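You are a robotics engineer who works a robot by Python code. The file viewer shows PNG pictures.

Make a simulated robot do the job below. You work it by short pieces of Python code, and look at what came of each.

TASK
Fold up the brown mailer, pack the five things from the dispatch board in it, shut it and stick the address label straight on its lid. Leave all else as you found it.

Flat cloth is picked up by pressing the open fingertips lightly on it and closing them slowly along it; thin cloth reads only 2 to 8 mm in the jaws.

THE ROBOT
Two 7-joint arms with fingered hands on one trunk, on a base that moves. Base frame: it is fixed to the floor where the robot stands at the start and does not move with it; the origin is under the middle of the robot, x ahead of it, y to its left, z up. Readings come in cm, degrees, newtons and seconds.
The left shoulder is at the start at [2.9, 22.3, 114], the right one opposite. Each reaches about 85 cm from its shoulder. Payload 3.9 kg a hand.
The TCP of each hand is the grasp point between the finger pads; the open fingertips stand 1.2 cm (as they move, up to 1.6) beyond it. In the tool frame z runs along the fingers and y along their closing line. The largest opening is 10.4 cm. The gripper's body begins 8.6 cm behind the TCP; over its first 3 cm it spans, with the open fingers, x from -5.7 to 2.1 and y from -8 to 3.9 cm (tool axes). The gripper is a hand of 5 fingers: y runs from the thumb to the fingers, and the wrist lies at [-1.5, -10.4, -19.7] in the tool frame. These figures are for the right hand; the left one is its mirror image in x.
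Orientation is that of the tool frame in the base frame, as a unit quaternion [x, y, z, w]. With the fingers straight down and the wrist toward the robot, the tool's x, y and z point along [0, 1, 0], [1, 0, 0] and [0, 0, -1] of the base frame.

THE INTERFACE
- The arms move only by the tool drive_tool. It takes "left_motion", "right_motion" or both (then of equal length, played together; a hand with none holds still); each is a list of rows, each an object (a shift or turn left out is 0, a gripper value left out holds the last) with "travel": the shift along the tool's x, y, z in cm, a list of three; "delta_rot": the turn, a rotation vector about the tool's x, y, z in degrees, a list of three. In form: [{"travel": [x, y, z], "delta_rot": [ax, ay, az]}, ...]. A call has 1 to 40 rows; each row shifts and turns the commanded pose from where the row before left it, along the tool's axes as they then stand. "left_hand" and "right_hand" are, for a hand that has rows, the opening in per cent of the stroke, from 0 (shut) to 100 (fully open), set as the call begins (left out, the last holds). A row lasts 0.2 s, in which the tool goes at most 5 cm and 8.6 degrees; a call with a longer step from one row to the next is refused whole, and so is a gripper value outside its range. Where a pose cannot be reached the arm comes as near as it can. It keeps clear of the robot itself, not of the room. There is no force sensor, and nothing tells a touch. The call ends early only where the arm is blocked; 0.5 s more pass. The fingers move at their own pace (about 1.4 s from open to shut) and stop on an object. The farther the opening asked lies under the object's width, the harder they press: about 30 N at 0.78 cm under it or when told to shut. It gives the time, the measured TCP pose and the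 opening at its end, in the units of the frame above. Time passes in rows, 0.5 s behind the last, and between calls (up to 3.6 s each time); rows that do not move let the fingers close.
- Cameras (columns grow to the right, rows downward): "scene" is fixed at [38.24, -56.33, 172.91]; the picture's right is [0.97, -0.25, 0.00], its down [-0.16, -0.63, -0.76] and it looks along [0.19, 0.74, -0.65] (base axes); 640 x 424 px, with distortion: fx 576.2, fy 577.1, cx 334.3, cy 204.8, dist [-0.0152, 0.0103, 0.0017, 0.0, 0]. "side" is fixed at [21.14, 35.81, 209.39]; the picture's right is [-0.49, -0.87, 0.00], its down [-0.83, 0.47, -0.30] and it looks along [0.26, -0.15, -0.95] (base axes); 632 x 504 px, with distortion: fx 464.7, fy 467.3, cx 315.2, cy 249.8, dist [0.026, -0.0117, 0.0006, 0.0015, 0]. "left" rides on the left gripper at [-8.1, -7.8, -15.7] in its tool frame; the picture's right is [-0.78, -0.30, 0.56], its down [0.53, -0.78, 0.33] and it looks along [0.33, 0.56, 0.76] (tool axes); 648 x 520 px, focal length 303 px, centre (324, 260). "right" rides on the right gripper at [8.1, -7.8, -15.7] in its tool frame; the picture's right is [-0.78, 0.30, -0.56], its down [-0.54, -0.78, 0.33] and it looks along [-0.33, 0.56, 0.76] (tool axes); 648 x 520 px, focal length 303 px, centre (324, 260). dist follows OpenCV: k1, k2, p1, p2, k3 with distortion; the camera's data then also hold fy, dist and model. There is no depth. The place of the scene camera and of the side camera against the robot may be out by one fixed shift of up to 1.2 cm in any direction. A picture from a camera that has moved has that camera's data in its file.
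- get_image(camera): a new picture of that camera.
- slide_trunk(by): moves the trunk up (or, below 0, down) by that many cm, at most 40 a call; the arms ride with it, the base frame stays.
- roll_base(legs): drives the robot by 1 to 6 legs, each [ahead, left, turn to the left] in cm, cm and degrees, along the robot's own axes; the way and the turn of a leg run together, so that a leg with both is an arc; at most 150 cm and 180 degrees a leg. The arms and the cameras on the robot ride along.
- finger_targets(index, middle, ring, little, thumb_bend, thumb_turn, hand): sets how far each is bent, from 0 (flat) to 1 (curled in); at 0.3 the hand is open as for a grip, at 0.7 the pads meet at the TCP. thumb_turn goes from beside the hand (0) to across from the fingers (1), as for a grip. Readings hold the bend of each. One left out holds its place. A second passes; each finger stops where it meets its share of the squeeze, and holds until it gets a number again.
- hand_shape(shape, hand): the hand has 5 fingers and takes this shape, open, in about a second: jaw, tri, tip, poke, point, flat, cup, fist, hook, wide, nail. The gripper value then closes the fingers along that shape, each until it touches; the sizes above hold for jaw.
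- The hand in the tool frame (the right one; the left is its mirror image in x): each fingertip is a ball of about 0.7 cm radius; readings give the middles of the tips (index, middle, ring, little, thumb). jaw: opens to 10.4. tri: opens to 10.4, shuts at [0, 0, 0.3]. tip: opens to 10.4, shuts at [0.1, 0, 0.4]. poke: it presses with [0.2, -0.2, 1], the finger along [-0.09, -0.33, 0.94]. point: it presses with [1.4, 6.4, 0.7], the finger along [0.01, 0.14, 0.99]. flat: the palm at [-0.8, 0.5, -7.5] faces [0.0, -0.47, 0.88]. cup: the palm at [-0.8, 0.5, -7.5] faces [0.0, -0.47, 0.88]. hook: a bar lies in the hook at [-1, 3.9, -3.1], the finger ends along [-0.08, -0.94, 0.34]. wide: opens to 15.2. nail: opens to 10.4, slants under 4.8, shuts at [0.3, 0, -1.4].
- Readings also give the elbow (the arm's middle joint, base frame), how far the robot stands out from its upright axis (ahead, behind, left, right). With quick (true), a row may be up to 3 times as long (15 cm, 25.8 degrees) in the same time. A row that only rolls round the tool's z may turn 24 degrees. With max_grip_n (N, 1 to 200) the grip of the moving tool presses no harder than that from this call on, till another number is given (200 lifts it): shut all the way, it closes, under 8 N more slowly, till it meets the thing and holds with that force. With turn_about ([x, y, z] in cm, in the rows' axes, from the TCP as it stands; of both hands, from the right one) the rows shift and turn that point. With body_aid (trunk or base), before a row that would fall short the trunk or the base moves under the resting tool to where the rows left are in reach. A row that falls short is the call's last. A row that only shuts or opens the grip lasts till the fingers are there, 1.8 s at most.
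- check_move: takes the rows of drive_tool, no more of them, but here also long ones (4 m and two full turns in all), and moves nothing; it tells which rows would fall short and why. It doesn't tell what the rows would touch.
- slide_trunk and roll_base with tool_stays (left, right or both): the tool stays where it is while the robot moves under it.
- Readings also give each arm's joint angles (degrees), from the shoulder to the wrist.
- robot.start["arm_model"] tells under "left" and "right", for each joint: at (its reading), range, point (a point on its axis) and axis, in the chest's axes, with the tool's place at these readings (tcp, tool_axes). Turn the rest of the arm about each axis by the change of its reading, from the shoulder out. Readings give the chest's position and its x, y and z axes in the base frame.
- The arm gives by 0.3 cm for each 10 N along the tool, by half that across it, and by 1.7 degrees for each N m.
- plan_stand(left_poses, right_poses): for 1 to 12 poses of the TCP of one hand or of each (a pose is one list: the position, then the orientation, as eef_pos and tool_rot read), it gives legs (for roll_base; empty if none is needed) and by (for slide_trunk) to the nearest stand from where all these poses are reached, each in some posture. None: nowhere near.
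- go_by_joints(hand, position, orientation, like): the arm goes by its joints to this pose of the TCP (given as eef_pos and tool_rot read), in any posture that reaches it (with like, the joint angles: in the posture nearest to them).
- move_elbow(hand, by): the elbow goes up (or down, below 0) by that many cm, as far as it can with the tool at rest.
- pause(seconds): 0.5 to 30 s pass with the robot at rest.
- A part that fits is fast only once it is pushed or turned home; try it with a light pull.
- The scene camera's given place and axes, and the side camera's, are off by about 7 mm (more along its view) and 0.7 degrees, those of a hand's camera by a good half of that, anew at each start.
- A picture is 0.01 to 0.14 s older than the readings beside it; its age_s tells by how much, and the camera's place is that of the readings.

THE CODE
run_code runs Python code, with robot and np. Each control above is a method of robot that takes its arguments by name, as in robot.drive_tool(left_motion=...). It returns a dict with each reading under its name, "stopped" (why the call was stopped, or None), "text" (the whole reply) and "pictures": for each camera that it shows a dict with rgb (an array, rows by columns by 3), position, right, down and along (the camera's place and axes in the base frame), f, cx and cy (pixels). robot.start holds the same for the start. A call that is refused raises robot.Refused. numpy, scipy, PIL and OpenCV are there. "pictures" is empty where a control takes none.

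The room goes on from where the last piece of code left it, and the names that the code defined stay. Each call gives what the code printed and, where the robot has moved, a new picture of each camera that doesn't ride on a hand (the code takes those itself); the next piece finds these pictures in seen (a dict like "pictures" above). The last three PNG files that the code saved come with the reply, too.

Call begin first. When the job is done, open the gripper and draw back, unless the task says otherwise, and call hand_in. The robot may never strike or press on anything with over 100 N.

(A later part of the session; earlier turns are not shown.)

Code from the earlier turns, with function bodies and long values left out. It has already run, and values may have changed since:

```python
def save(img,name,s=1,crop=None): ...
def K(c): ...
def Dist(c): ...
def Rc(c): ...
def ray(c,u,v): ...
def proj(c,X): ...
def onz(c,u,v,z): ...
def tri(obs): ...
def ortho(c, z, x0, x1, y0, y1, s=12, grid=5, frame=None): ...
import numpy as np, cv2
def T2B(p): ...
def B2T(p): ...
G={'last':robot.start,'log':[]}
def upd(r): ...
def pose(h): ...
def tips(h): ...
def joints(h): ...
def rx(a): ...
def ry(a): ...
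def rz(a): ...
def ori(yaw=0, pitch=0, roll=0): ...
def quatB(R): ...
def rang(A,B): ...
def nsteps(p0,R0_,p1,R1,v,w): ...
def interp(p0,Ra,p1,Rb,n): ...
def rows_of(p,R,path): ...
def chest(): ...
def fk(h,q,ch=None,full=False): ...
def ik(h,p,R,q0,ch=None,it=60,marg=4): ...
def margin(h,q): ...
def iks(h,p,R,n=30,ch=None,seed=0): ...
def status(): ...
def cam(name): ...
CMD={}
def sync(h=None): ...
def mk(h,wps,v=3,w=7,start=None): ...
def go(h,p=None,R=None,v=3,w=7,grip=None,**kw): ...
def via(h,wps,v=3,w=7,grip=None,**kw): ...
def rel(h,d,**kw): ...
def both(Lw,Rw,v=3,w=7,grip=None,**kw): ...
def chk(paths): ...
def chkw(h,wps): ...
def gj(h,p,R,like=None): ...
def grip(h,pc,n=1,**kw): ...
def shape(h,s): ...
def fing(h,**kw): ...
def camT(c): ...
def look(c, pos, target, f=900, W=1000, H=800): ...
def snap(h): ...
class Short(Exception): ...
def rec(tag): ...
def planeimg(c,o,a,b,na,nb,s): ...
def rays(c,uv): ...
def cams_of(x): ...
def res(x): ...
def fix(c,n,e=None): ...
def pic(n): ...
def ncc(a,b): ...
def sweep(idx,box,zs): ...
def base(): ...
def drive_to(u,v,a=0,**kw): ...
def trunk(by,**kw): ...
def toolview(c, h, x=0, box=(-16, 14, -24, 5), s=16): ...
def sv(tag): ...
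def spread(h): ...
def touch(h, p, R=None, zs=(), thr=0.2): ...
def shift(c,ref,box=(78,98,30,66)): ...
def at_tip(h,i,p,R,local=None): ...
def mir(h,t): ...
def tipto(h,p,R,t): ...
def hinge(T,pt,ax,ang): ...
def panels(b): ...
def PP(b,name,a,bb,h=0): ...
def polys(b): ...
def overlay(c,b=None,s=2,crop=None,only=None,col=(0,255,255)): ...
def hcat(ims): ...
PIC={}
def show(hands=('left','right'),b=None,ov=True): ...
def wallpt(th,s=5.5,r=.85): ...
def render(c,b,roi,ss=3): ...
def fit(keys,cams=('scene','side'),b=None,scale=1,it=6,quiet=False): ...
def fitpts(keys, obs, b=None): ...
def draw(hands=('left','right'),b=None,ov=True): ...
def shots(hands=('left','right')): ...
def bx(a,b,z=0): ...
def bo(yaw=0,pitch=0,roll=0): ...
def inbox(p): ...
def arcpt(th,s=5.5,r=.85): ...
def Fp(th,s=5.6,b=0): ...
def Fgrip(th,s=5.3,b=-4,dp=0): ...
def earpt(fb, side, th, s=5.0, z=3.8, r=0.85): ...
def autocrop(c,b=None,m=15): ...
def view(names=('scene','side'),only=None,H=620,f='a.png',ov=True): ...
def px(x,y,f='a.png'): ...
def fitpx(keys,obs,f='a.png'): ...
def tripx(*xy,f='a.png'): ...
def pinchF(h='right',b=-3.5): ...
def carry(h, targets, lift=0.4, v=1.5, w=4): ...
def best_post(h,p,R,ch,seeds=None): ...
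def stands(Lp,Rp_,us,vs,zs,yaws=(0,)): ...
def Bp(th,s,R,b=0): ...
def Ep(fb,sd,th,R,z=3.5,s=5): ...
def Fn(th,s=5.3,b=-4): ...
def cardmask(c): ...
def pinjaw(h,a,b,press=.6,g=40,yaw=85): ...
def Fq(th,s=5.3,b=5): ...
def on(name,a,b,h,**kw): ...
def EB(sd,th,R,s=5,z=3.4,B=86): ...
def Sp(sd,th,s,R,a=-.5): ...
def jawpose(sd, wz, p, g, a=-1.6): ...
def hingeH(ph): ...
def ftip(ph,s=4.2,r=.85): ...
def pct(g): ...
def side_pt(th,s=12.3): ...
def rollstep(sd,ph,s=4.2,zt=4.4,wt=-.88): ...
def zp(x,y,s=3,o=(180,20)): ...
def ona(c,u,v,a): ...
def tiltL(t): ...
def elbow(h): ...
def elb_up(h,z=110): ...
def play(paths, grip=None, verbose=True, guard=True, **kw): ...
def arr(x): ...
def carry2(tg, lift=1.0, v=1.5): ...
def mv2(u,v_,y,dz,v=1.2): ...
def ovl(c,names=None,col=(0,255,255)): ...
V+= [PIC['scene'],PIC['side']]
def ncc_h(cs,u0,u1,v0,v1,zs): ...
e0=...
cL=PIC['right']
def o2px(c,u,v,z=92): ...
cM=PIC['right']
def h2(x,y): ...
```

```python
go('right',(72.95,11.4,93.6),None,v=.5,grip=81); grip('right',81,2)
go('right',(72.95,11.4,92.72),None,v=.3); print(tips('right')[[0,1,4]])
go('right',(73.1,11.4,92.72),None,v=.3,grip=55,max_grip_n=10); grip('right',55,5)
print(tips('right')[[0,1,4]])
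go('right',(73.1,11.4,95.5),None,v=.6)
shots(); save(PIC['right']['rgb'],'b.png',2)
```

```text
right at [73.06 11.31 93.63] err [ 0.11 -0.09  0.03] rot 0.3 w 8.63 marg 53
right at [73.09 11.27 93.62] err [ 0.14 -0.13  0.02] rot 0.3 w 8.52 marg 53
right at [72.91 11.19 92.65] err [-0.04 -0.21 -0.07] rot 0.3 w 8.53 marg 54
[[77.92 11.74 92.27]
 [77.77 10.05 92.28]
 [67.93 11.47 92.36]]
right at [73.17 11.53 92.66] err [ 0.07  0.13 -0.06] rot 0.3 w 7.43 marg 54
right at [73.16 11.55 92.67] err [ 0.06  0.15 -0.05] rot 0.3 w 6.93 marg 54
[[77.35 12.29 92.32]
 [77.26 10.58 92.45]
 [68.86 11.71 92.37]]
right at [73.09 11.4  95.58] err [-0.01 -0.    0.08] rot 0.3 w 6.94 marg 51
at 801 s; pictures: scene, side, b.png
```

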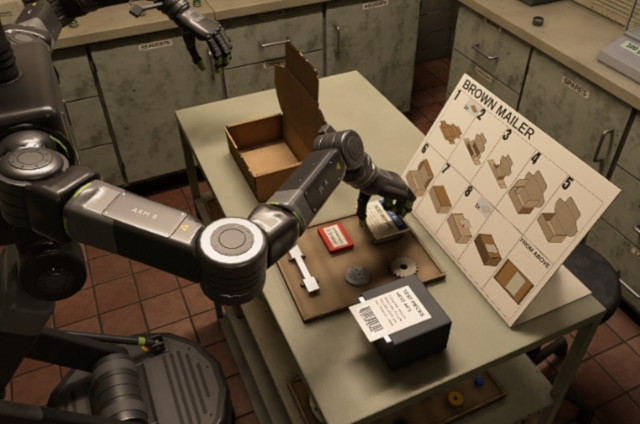

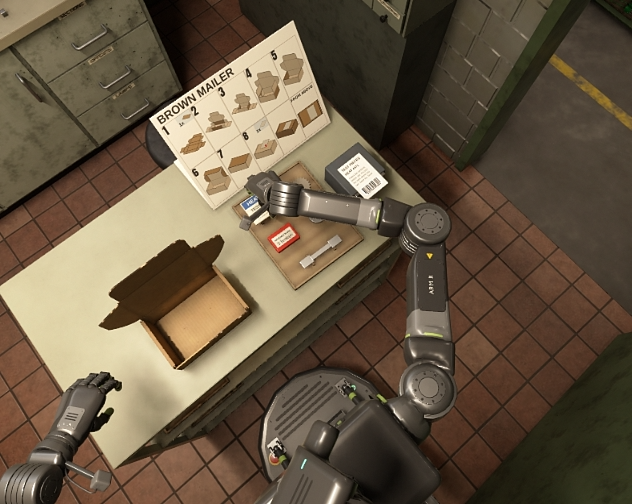

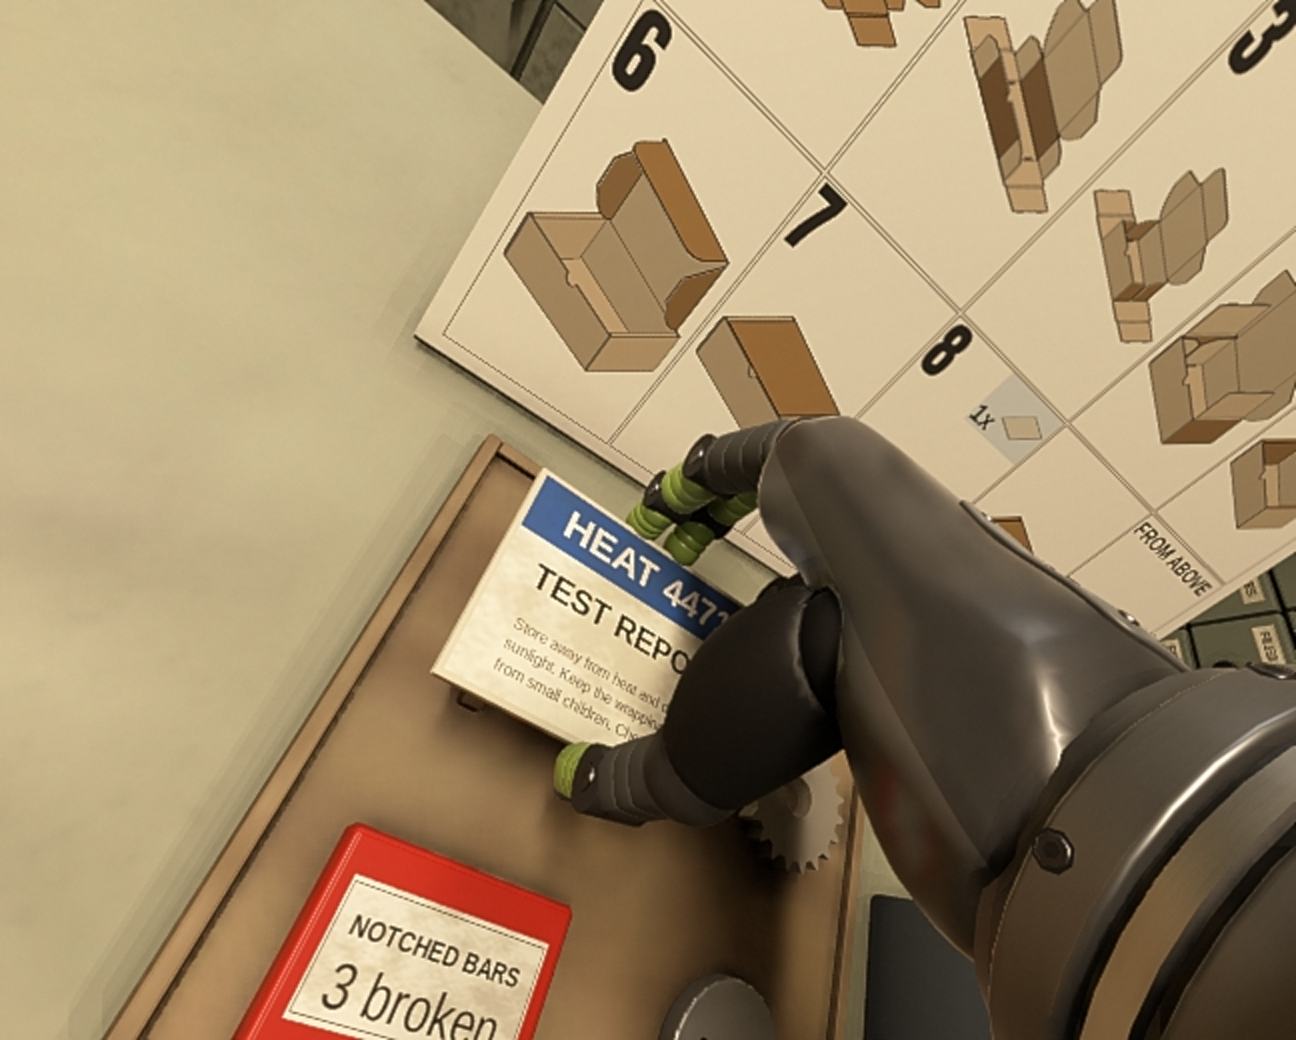

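```python
print(chkw('right',[((58.5,14,101.5),ori(0,0)),((58.5,42,101.5),ori(0,0)),(bx(0,0,2),ori(0,0))]))
via('right',[((70,12,99),None),((58.5,16,101.5),ori(0,0)),((58.5,42,101.5),ori(0,0)),(bx(-.2,0,9.5),bo(0,0))],v=1.5,w=4)
shots(); view(['scene','side','right']); status()
```

```text
every row is in reach
right fingertips at the last pose, as now bent (base frame): [[55.3, 54.0, 92.1], [55.5, 52.3, 92.2], [51.4, 49.8, 99.1], [51.5, 48.6, 99.6], [47.1, 51.5, 92.2]]
{'stopped': None, 'text': 'every row is in reach\nright fingertips at the last pose, as now bent (base frame): [[55.3, 54.0, 92.1], [55.5, 52.3, 92.2], [51.4, 49.8, 99.1], [51.5, 48.6, 99.6], [47.1, 51.5, 92.2]]', 'every row is in reach': '', 'right fingertips at the last pose, as now bent (base frame)': [[55.3, 54.0, 92.1], [55.5, 52.3, 92.2], [51.4, 49.8, 99.1], [51.5, 48.6, 99.6], [47.1, 51.5, 92.2]], 'pictures': {}}
right at [59.84 41.88 99.98] err [ 0.04 -0.19 -0.07] rot 0.4 w 6.99 marg 21
left p [ 53.76  64.1  107.96] z [ 0.11 -0.13 -0.98] y [ 0.63 -0.75  0.17] w 3.42 q [ 70.8  80.  -54.4 119.6 103.4 -58.9 -12.2] elb [ 22.32  92.3  117.72]
right p [59.84 41.88 99.98] z [-0. -0. -1.] y [ 1.  0. -0.] w 6.99 q [ 87.6  13.1 -84.8 103.   50.2 -93.8  86.5] elb [ 46.94  10.36 117.26]
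chest [ 10.98  38.19 119.49] robot [13.22 38.14] 10.5 trunk [-30.8, 8.4] t 809.1
at 809 s; pictures: scene, side, a.png
```

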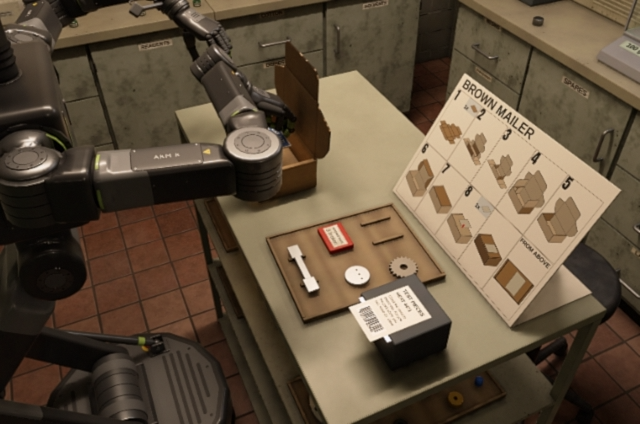

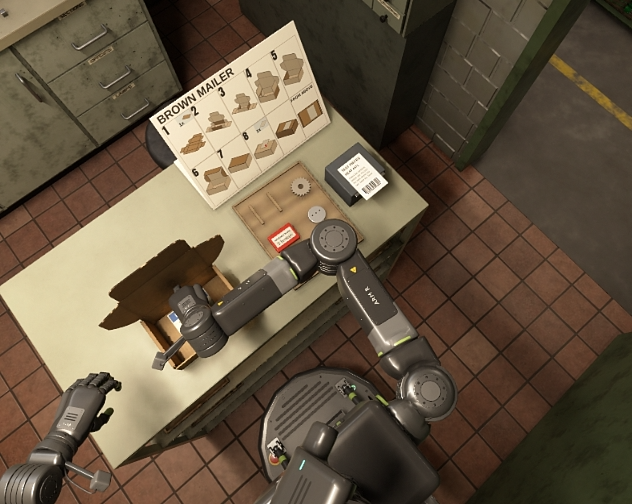

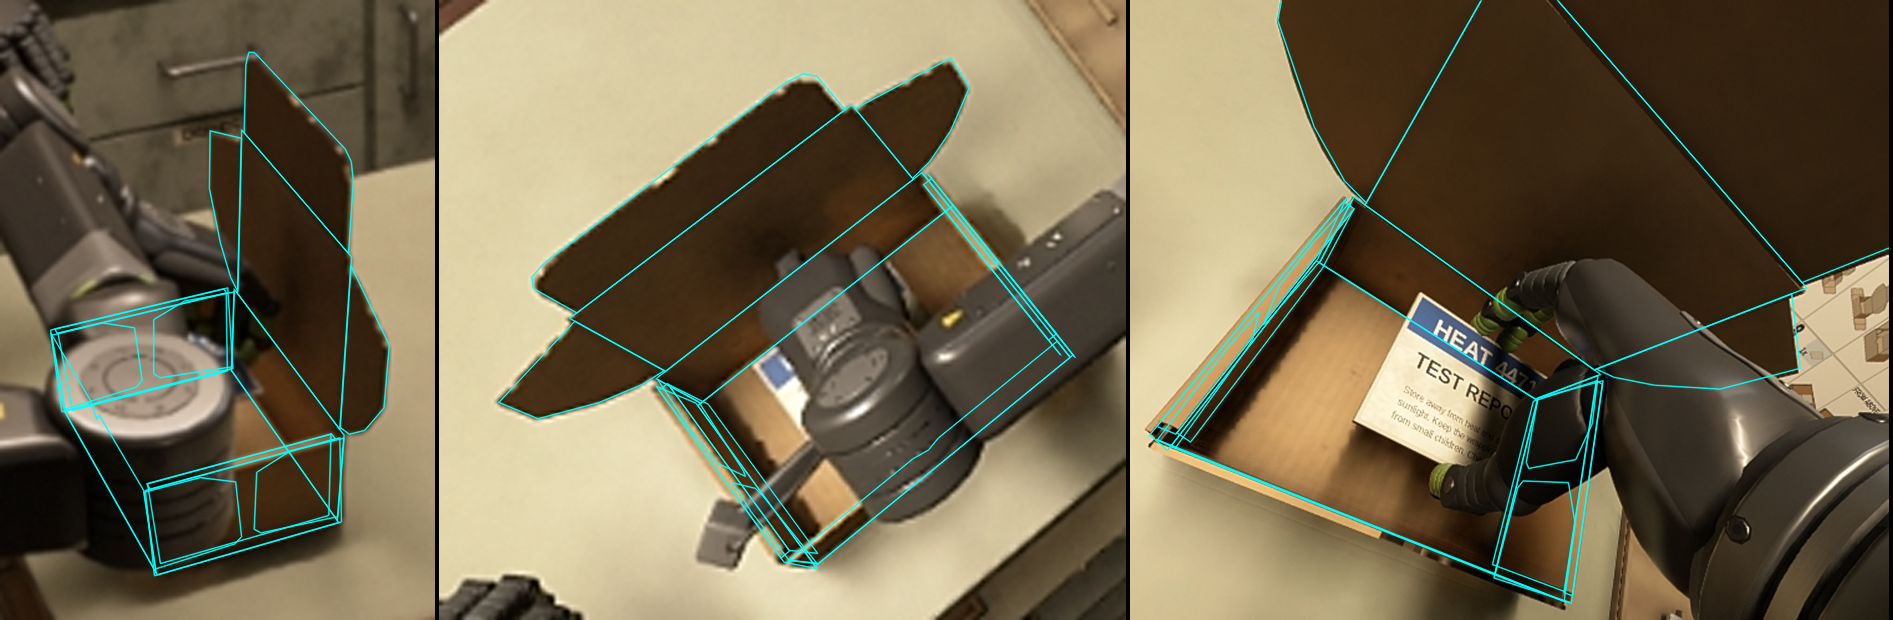

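```python
go('right',bx(0,0,4),None,v=1); go('right',bx(0,0,1.6),None,v=.5)
grip('right',79,4)
shots(); view(['scene','side','right'])
go('right',bx(0,0,3.5),None,v=.5); go('right',bx(-.5,0,11),None,v=1.2,grip=62)
save(pic('right')['rgb'],'b.png',1.5)
```

```text
right at [60.03 41.9  94.49] err [ 0.03 -0.16 -0.06] rot 0.4 w 6.98 marg 26
right at [60.05 41.84 92.13] err [ 0.05 -0.23 -0.02] rot 0.3 w 6.99 marg 27
right at [60.09 41.84 92.13] err [ 0.09 -0.23 -0.02] rot 0.3 w 8.28 marg 27
right at [59.93 41.89 94.05] err [-0.08 -0.18  0.  ] rot 0.3 w 8.28 marg 26
right at [ 59.45  42.   101.57] err [-0.06 -0.06  0.02] rot 0.3 w 6.45 marg 20
at 818 s; pictures: scene, side, a.png, b.png
```

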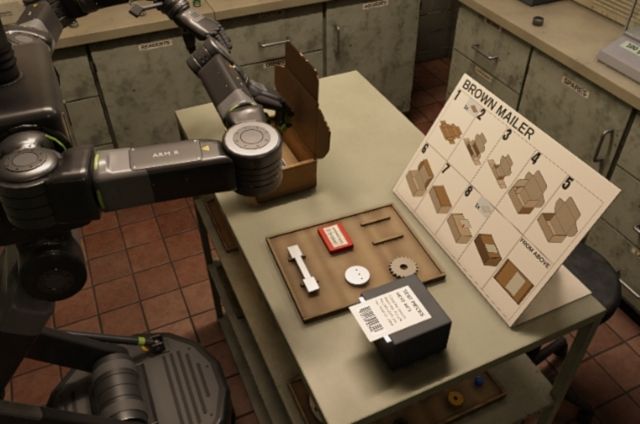

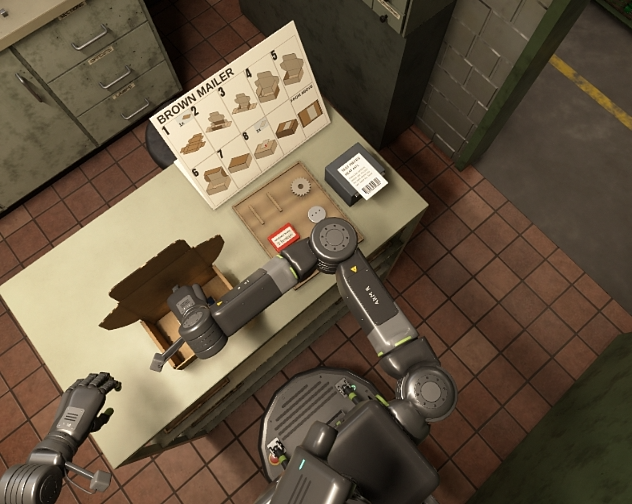

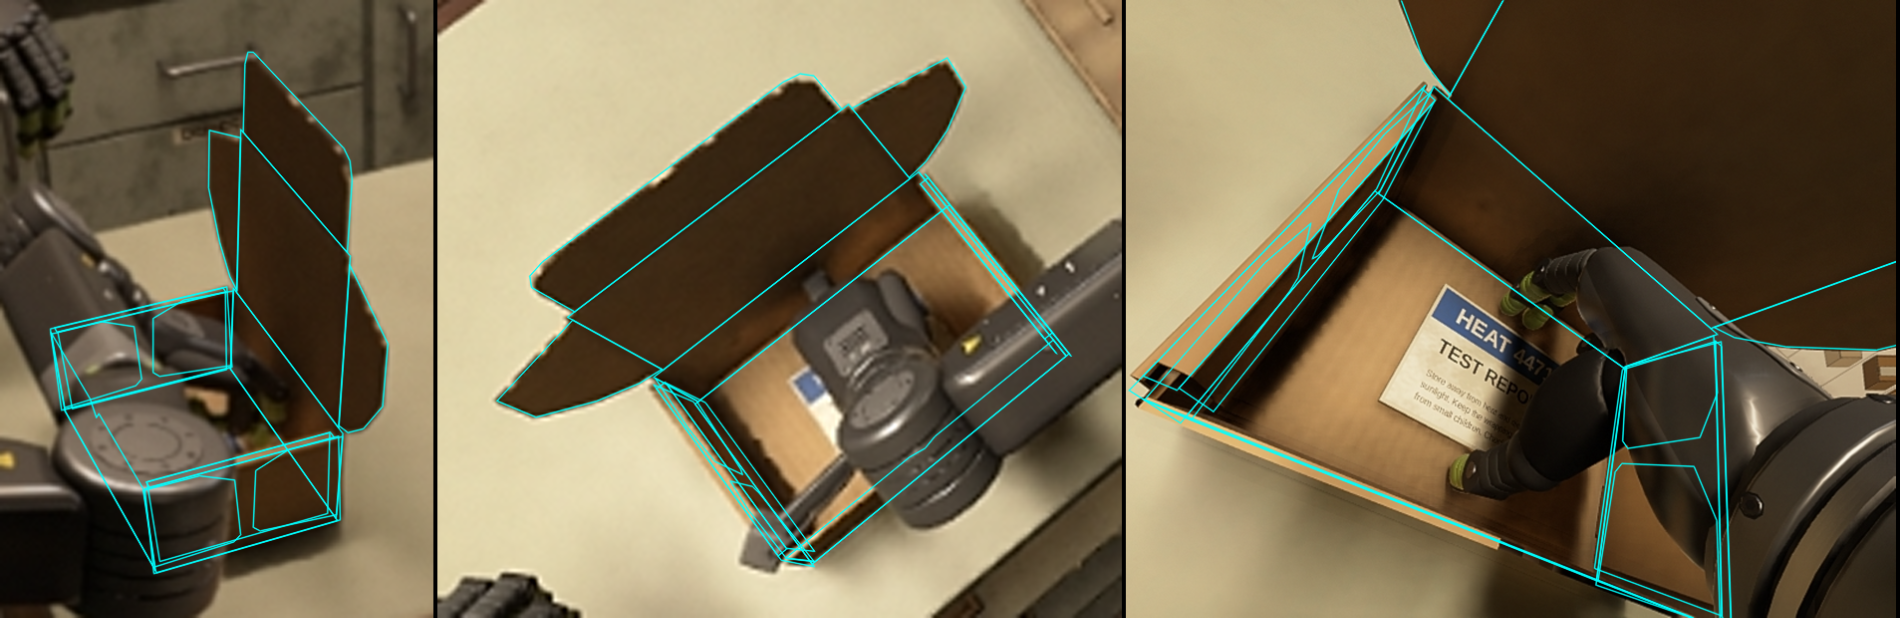

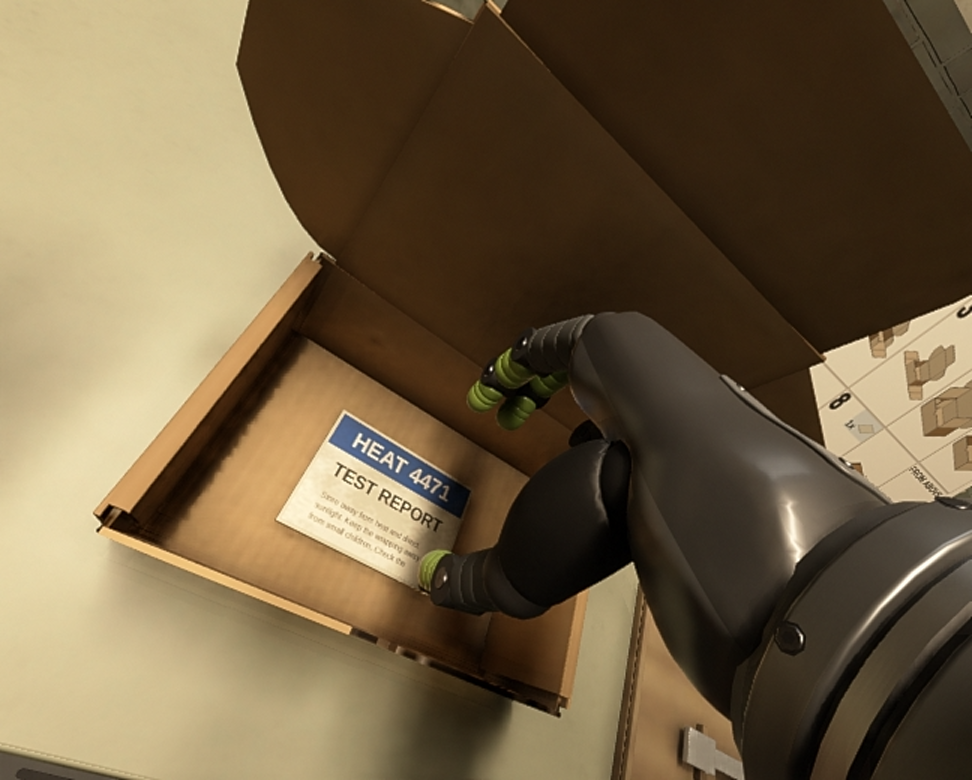

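```python
def pick(p,yaw,wopen,N=15,z=92.58,lift=2.5):
    pc=min(100,wopen/10.4*100)
    go('right',(p[0],p[1],97),ori(yaw,0),v=2.5,grip=pc)
    go('right',(p[0],p[1],93.6),None,v=1)
    e=pose('right')[0]-CMD['right'][0]
    go('right',np.array([p[0],p[1],z])-e*[.7,.7,.5],None,v=.35); print(tips('right')[[0,1,4]])
    grip('right',0,8,max_grip_n=N); print(tips('right')[[0,1,4]])
    rel('right',(0,0,lift),v=.6)
go('right',(58.5,20,101.5),ori(0,0),v=2.5)
pick((63.42,12.65),-2.5,6.6)
shots(); save(PIC['right']['rgb'],'b.png',2)
```

```text
right at [ 58.48  19.84 101.46] err [-0.02 -0.16 -0.04] rot 0.2 w 6.45 marg 21
right at [63.36 12.32 96.99] err [-0.06 -0.33 -0.01] rot 0.2 w 6.63 marg 32
right at [63.59 12.35 93.54] err [ 0.17 -0.3  -0.06] rot 0.1 w 6.63 marg 33
right at [63.35 12.72 92.64] err [ 0.05 -0.13  0.03] rot 0.2 w 6.63 marg 33
[[67.35 13.49 92.3 ]
 [67.35 11.6  92.21]
 [59.23 12.93 92.4 ]]
right at [63.36 12.7  92.62] err [ 0.06 -0.16  0.01] rot 0.3 w 4.63 marg 33
[[66.35 13.45 92.17]
 [66.24 11.74 92.32]
 [60.2  12.77 92.37]]
right at [63.18 12.64 95.07] err [-0.12 -0.21 -0.04] rot 0.2 w 4.58 marg 32
at 828 s; pictures: scene, side, b.png
```

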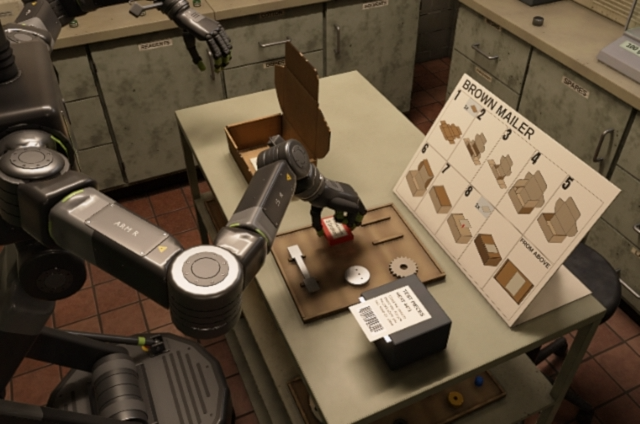

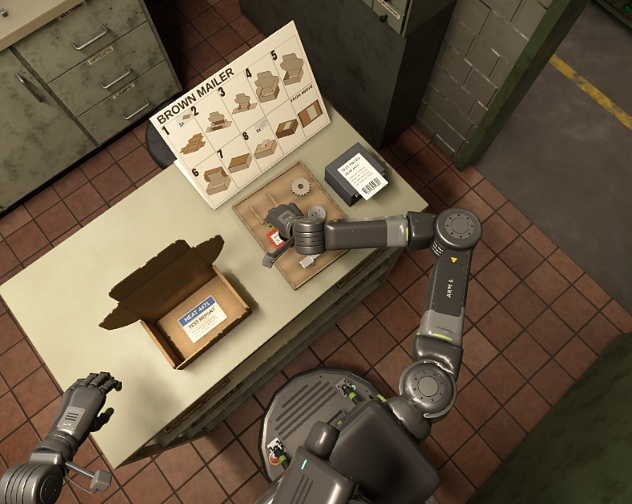

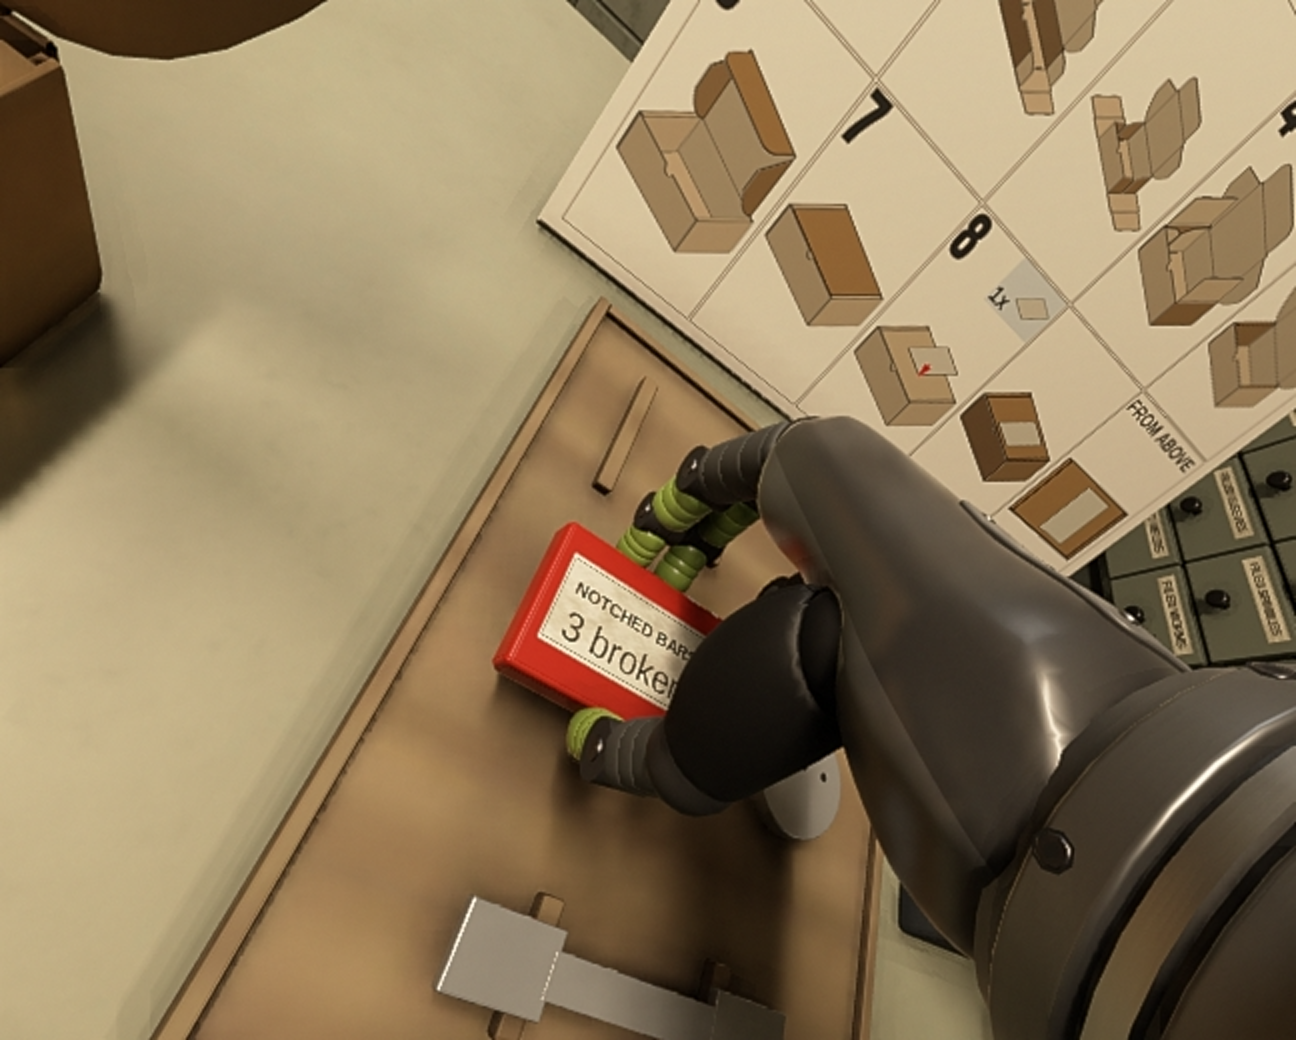

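```python
c=PIC['right']
for p in [(570,523),(495,660)]:
    print([onz(c,*h2(*p),z) for z in (94.85,95.5)])
save(np.hstack([look(PIC['scene'],None,(63,12,95),5000,700,600)['rgb'],look(pic('left'),None,(63,12,95),3500,700,600)['rgb']]),'a.png')
```

```text
[array([65.82, 16.05, 94.85]), array([65.43, 16.26, 95.5 ])]
[array([60.8 , 16.54, 94.85]), array([60.61, 16.73, 95.5 ])]
at 828 s; pictures: a.png
```

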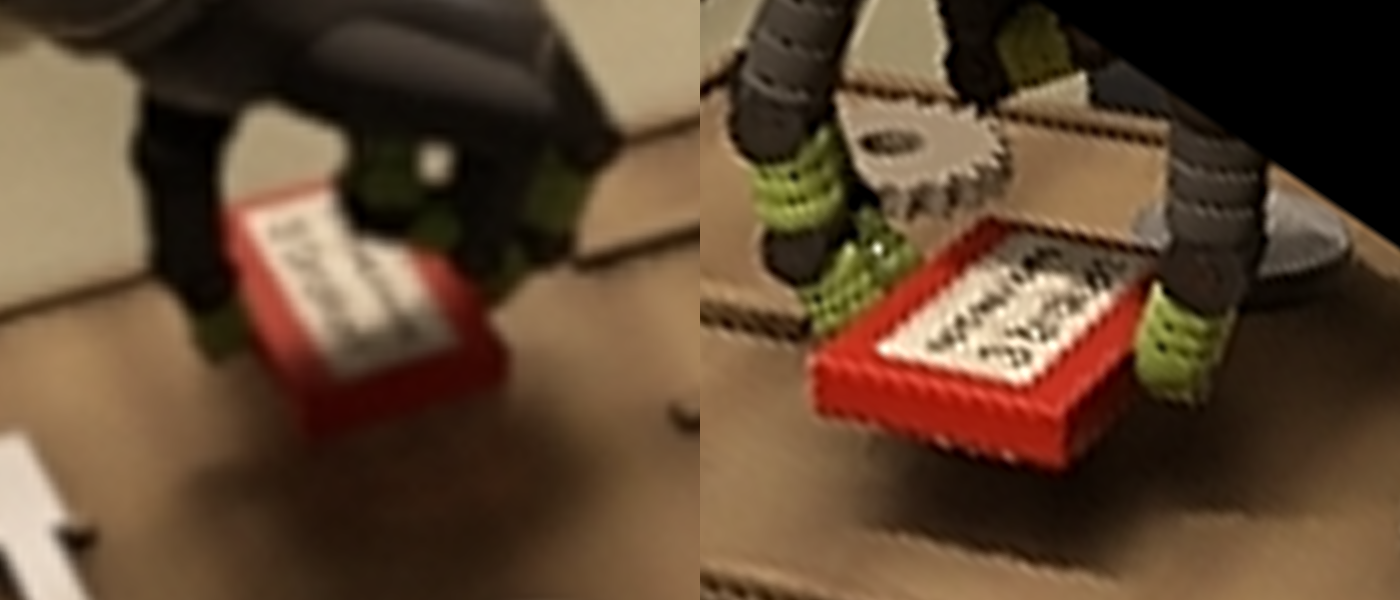

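```python
def place(a,b,z,wopen,yaw=0):
    p=CMD['right'][0]
    via('right',[((p[0],p[1],98),None),((58.7,max(p[1],16),101.5),ori(yaw,0)),((58.7,bx(a,b,0)[1],101.5),None),(bx(a,b,9.5),bo(yaw,0))],v=1.5,w=4)
    print('w',G['last']['right_width'])
    go('right',bx(a,b,z+1.5),None,v=1); go('right',bx(a,b,z),None,v=.35)
    grip('right',wopen/10.4*100,4)
    go('right',bx(a,b,z+2),None,v=.6); go('right',bx(a-.7,b,11),None,v=1.5)
place(.6,3.2,1.92,6.0)
shots(); save(PIC['right']['rgb'],'b.png',1.5)
```

```text
right at [60.52 45.07 99.96] err [-0.07 -0.2  -0.09] rot 0.3 w 4.39 marg 22
w 4.39
right at [60.66 45.16 93.85] err [ 0.07 -0.11 -0.12] rot 0.3 w 4.39 marg 26
right at [60.62 45.14 92.55] err [ 0.02 -0.13  0.08] rot 0.3 w 4.4 marg 27
right at [60.52 44.96 92.52] err [-0.07 -0.3   0.05] rot 0.3 w 6.05 marg 27
right at [60.64 45.09 94.45] err [ 0.04 -0.17 -0.02] rot 0.3 w 6.05 marg 26
right at [ 59.92  45.05 101.53] err [ 0.02 -0.22 -0.02] rot 0.3 w 6.05 marg 20
at 843 s; pictures: scene, side, b.png
```

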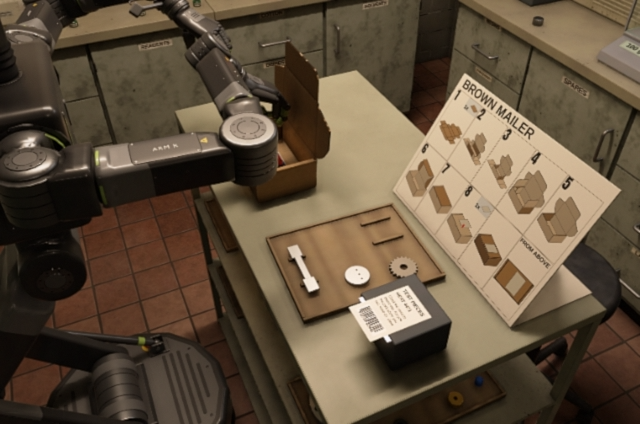

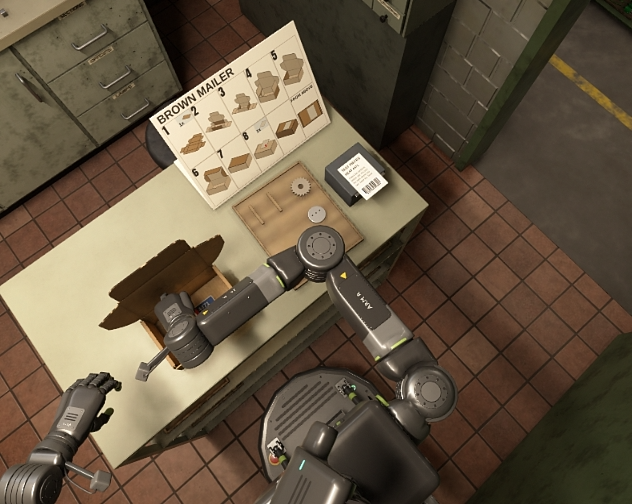

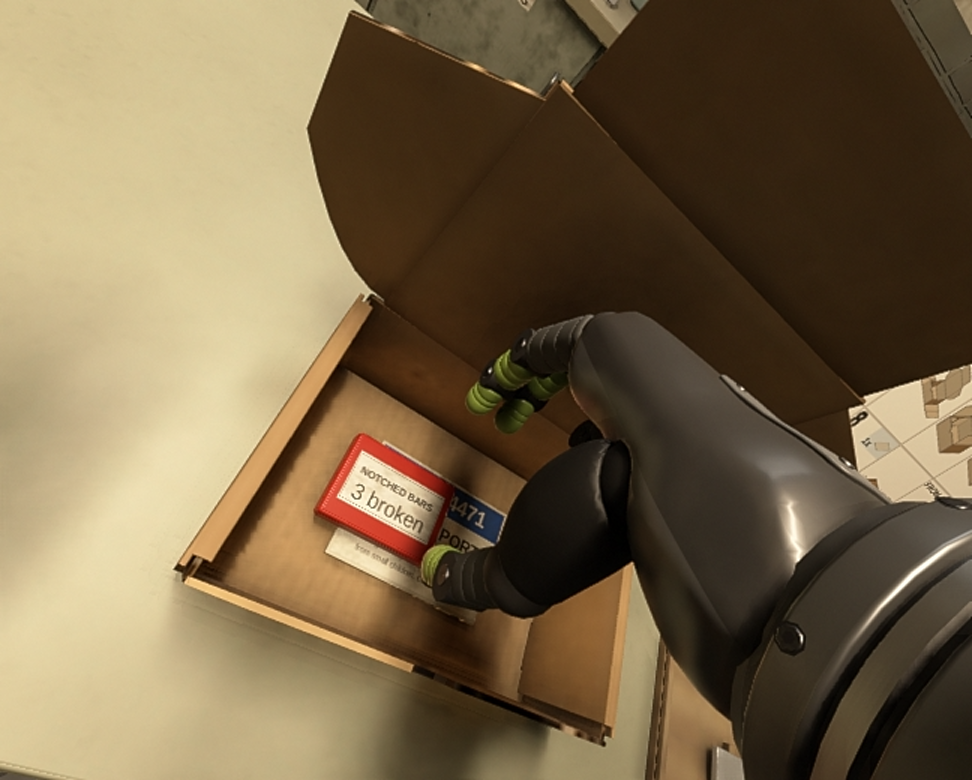

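```python
go('right',(58.5,20,101.5),ori(10,0),v=2.5)
go('right',(70,3,101.5),ori(25,0),v=2.5,grip=70)
go('right',(71.9,0.1,97),ori(25,0),v=1.5)
go('right',(71.9,0.1,94.2),None,v=1)
shots(); c=PIC['right']; print(tips('right')[[0,1,4]])
save(np.hstack([ortho(c,91.9,65,80,-7,8,50,1),ortho(PIC['side'],91.9,65,80,-7,8,50,1)]),'a.png')
```

```text
right at [ 58.39  19.7  101.52] err [-0.11 -0.3   0.02] rot 0.2 w 6.05 marg 21
right at [ 69.93   2.83 101.5 ] err [-0.07 -0.17  0.  ] rot 0.2 w 7.27 marg 54
right at [71.87 -0.25 96.98] err [-0.03 -0.35 -0.02] rot 0.2 w 7.27 marg 60
right at [71.73 -0.16 94.05] err [-0.17 -0.26 -0.15] rot 0.2 w 7.27 marg 63
[[75.24  2.5  93.72]
 [76.07  0.78 93.71]
 [67.7  -1.98 93.78]]
at 852 s; pictures: scene, side, a.png
```

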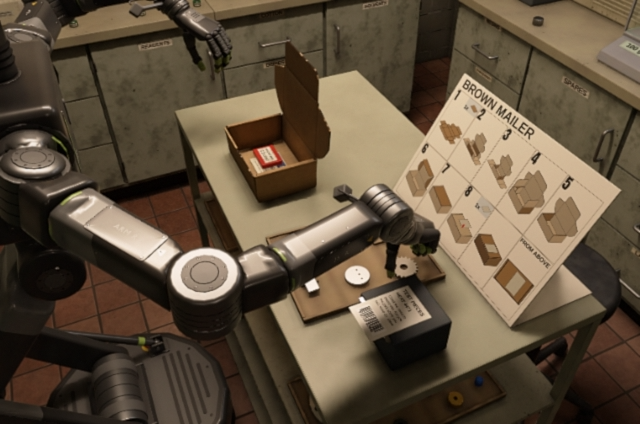

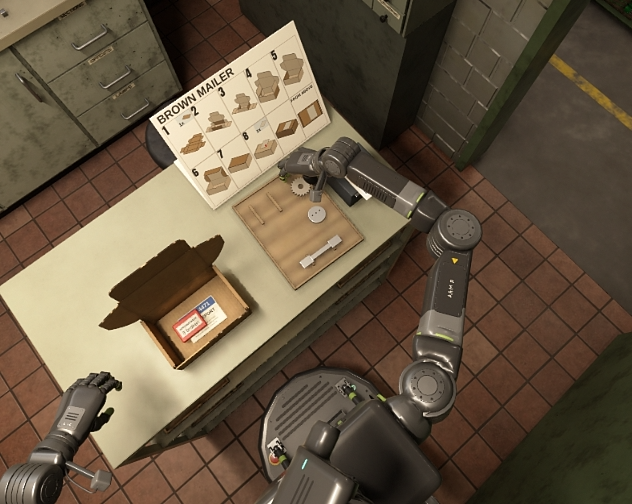

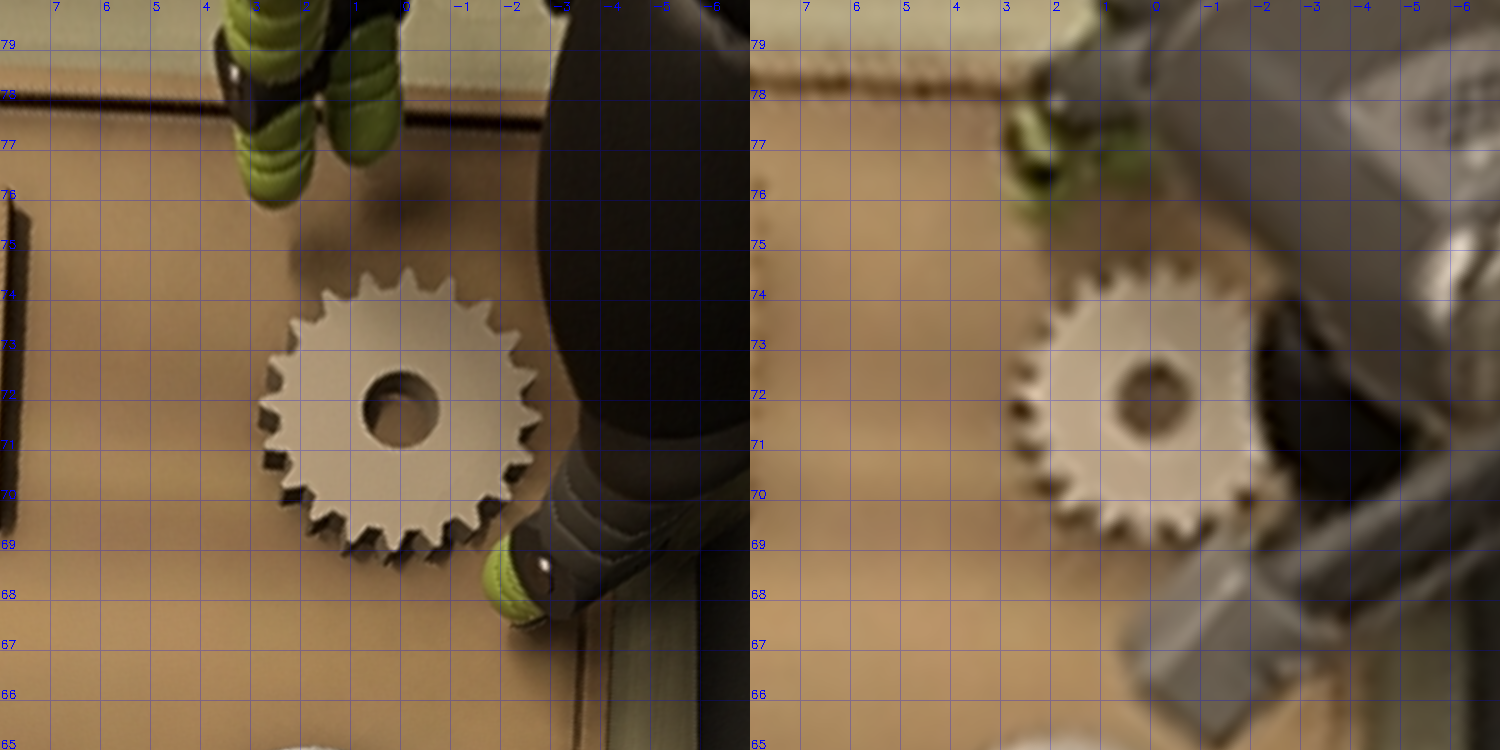

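```python
def down_close(p,z=92.5,N=9,lift=1.5,pre=None):
    go('right',CMD['right'][0]*[1,1,0]+[0,0,z+.7],None,v=.5,grip=pre)
    e=pose('right')[0]-CMD['right'][0]
    go('right',np.array([p[0],p[1],z])-e*[.8,.8,.5],None,v=.3); print(tips('right')[[0,1,4]])
    grip('right',0,8,max_grip_n=N); print(tips('right')[[0,1,4]])
    rel('right',(0,0,lift),v=.5)
    for i in range(3):
        grip('right',0,3,verbose=False); print(G['last']['clock'],G['last']['right_width'])
down_close((71.85,0.0),pre=64)
shots(); save(np.hstack([look(PIC['right'],None,CMD['right'][0]-[0,0,1],1000,700,600)['rgb'],look(PIC['left'],None,CMD['right'][0]-[0,0,1],4000,700,600)['rgb']]),'a.png')
```

```text
right at [71.79 -0.29 93.06] err [-0.11 -0.39 -0.14] rot 0.2 w 6.34 marg 64
right at [72.03 -0.03 92.57] err [ 0.1  -0.34  0.  ] rot 0.3 w 6.74 marg 64
[[75.28  2.49 92.29]
 [76.07  0.82 92.2 ]
 [68.29 -1.74 92.25]]
right at [72.    0.01 92.8 ] err [ 0.06 -0.31  0.23] rot 0.3 w 4.37 marg 64
[[73.83  1.87 92.43]
 [74.73  0.26 92.43]
 [68.86 -1.44 92.44]]
right at [71.81 -0.02 94.05] err [-0.13 -0.33 -0.02] rot 0.2 w 2.51 marg 63
858.4 0.0
859.5 0.0
860.3 0.0
at 860 s; pictures: scene, side, a.png
```

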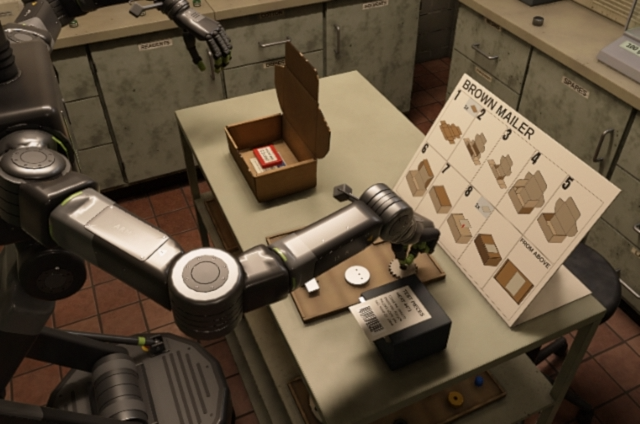

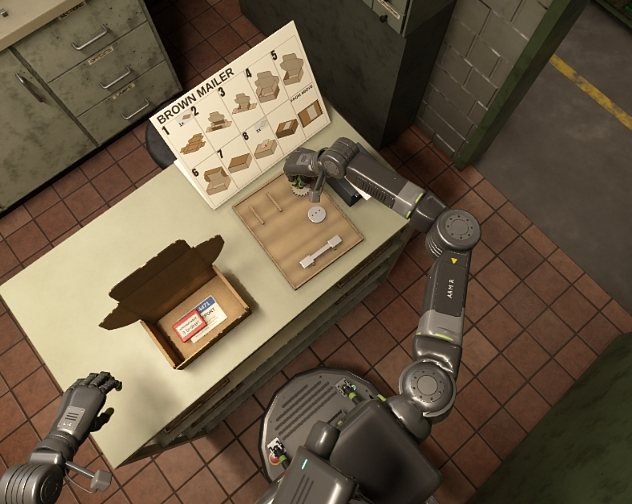

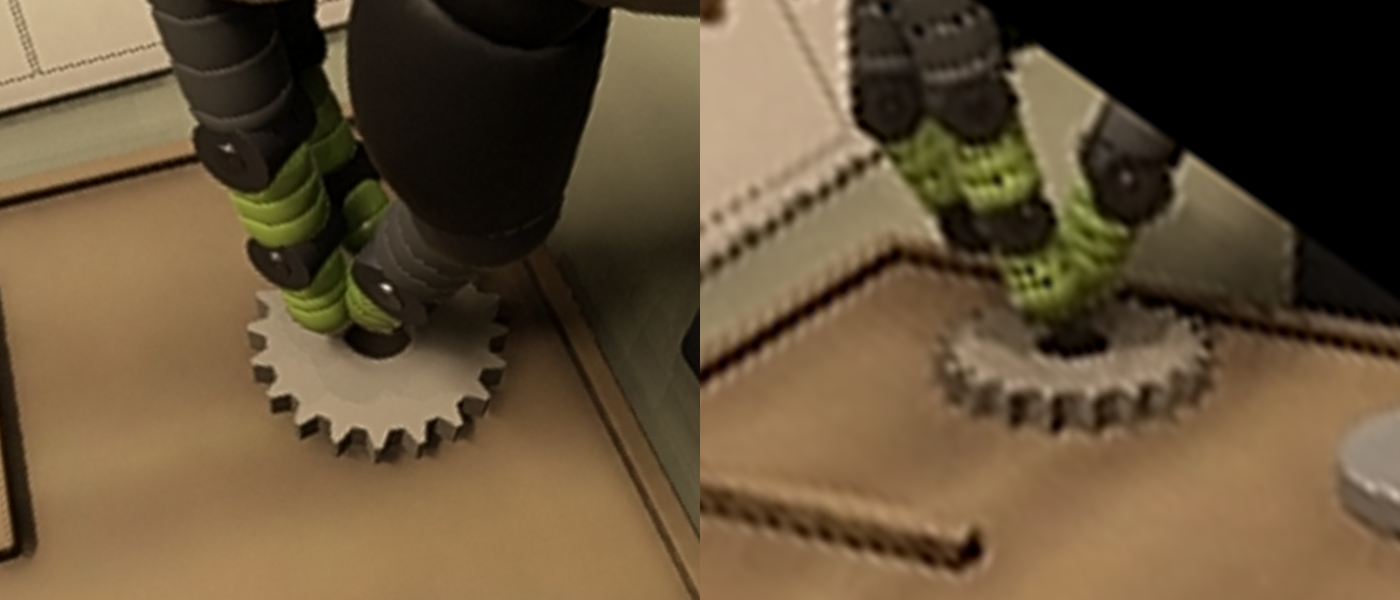

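```python
grip('right',66,6)
shots(); c=PIC['right']
save(ortho(c,91.9,65,80,-7,8,50,1),'b.png')
```

```text
right at [71.82 -0.04 94.04] err [-0.12 -0.35 -0.03] rot 0.2 w 6.86 marg 63
at 863 s; pictures: scene, side, b.png
```

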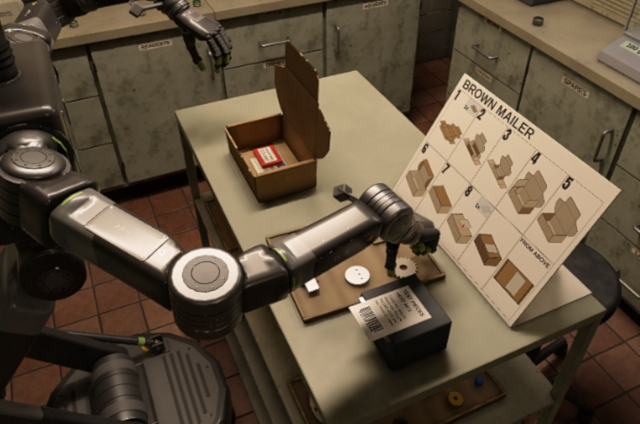

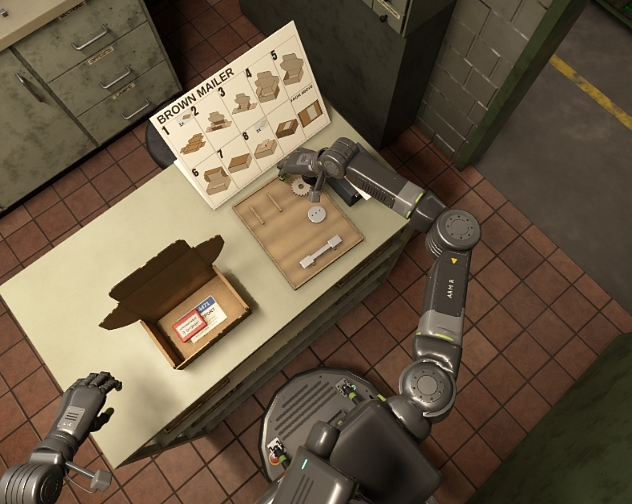

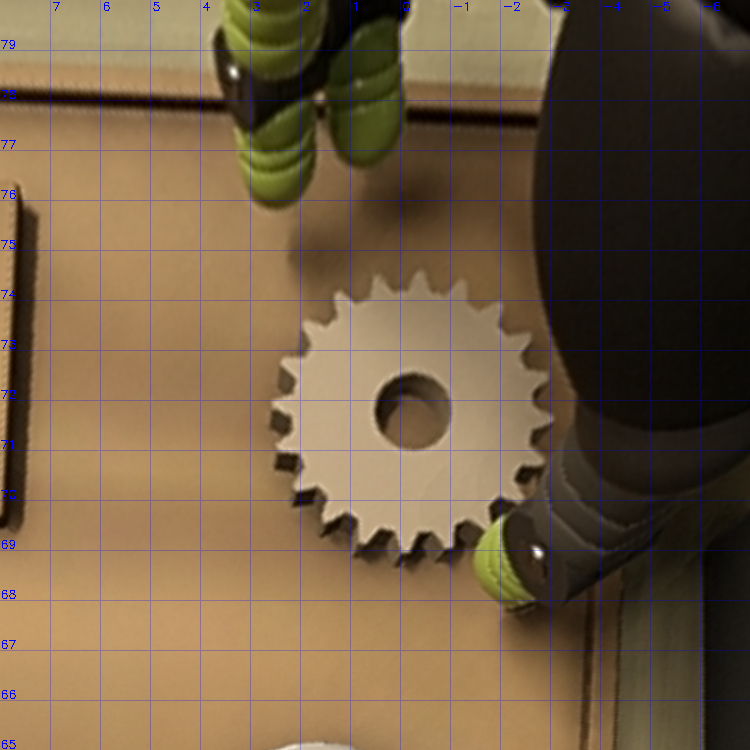

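```python
p=CMD['right'][0].copy(); p[1]-=.12
for z in (93.0,92.5,92.3,92.1):
    go('right',(p[0],p[1],z),None,v=.3); print(tips('right')[[0,1,4],2])
for pc in (58,54,51,48,45):
    grip('right',pc,3,max_grip_n=10); print(pc,tips('right')[[0,1,4]].tolist())
```

```text
right at [72.04 -0.14 93.17] err [ 0.11 -0.34  0.17] rot 0.2 w 6.87 marg 64
[92.75 92.8  92.85]
right at [71.93  0.02 92.66] err [-0.01 -0.17  0.16] rot 0.2 w 6.87 marg 64
[92.24 92.29 92.34]
right at [72.02 -0.07 92.59] err [ 0.08 -0.26  0.29] rot 0.3 w 6.85 marg 64
[92.17 92.22 92.26]
right at [72.01 -0.06 92.54] err [ 0.07 -0.25  0.44] rot 0.6 w 6.85 marg 66
[92.15 92.2  92.19]
right at [71.95  0.03 92.47] err [ 0.02 -0.16  0.37] rot 0.4 w 5.23 marg 66
58 [[74.79391881038663, 2.288592439395397, 92.05751031040808], [75.2807187009444, 0.5861349502080222, 92.07905941857405], [68.98082747458427, -1.346636280478751, 92.18233529116833]]
right at [71.94  0.03 92.45] err [ 0.01 -0.17  0.35] rot 0.4 w 5.41 marg 66
54 [[74.782249943389, 2.2806025994100305, 92.03751031040808], [75.37941547318967, 0.6730410221007621, 92.06974546477149], [68.87750496251772, -1.4188262847656774, 92.18177618233184]]
right at [72.    0.07 92.51] err [ 0.06 -0.13  0.41] rot 0.5 w 5.32 marg 66
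51 [[74.64737523971469, 2.190535088760626, 92.13448334698607], [75.43821610935882, 0.7162743979534687, 92.1395955325568], [68.90729234997711, -1.3627322793956869, 92.22245737347906]]
right at [71.91  0.02 92.49] err [-0.03 -0.17  0.39] rot 0.3 w 4.94 marg 65
48 [[74.40014683170581, 2.145730627522692, 92.09905148536632], [75.22378743136755, 0.4885993205104587, 92.15411502964733], [68.9553623489513, -1.3499408630455523, 92.1582356587907]]
right at [71.93  0.04 92.49] err [-0.   -0.15  0.39] rot 0.3 w 4.87 marg 65
45 [[74.36109290039286, 2.0113910843343565, 92.05890909818116], [75.08103031976566, 0.4825875098112632, 92.13340569348757], [68.97870008294655, -1.3339611830748153, 92.1582356587907]]
at 871 s; pictures: scene, side
```

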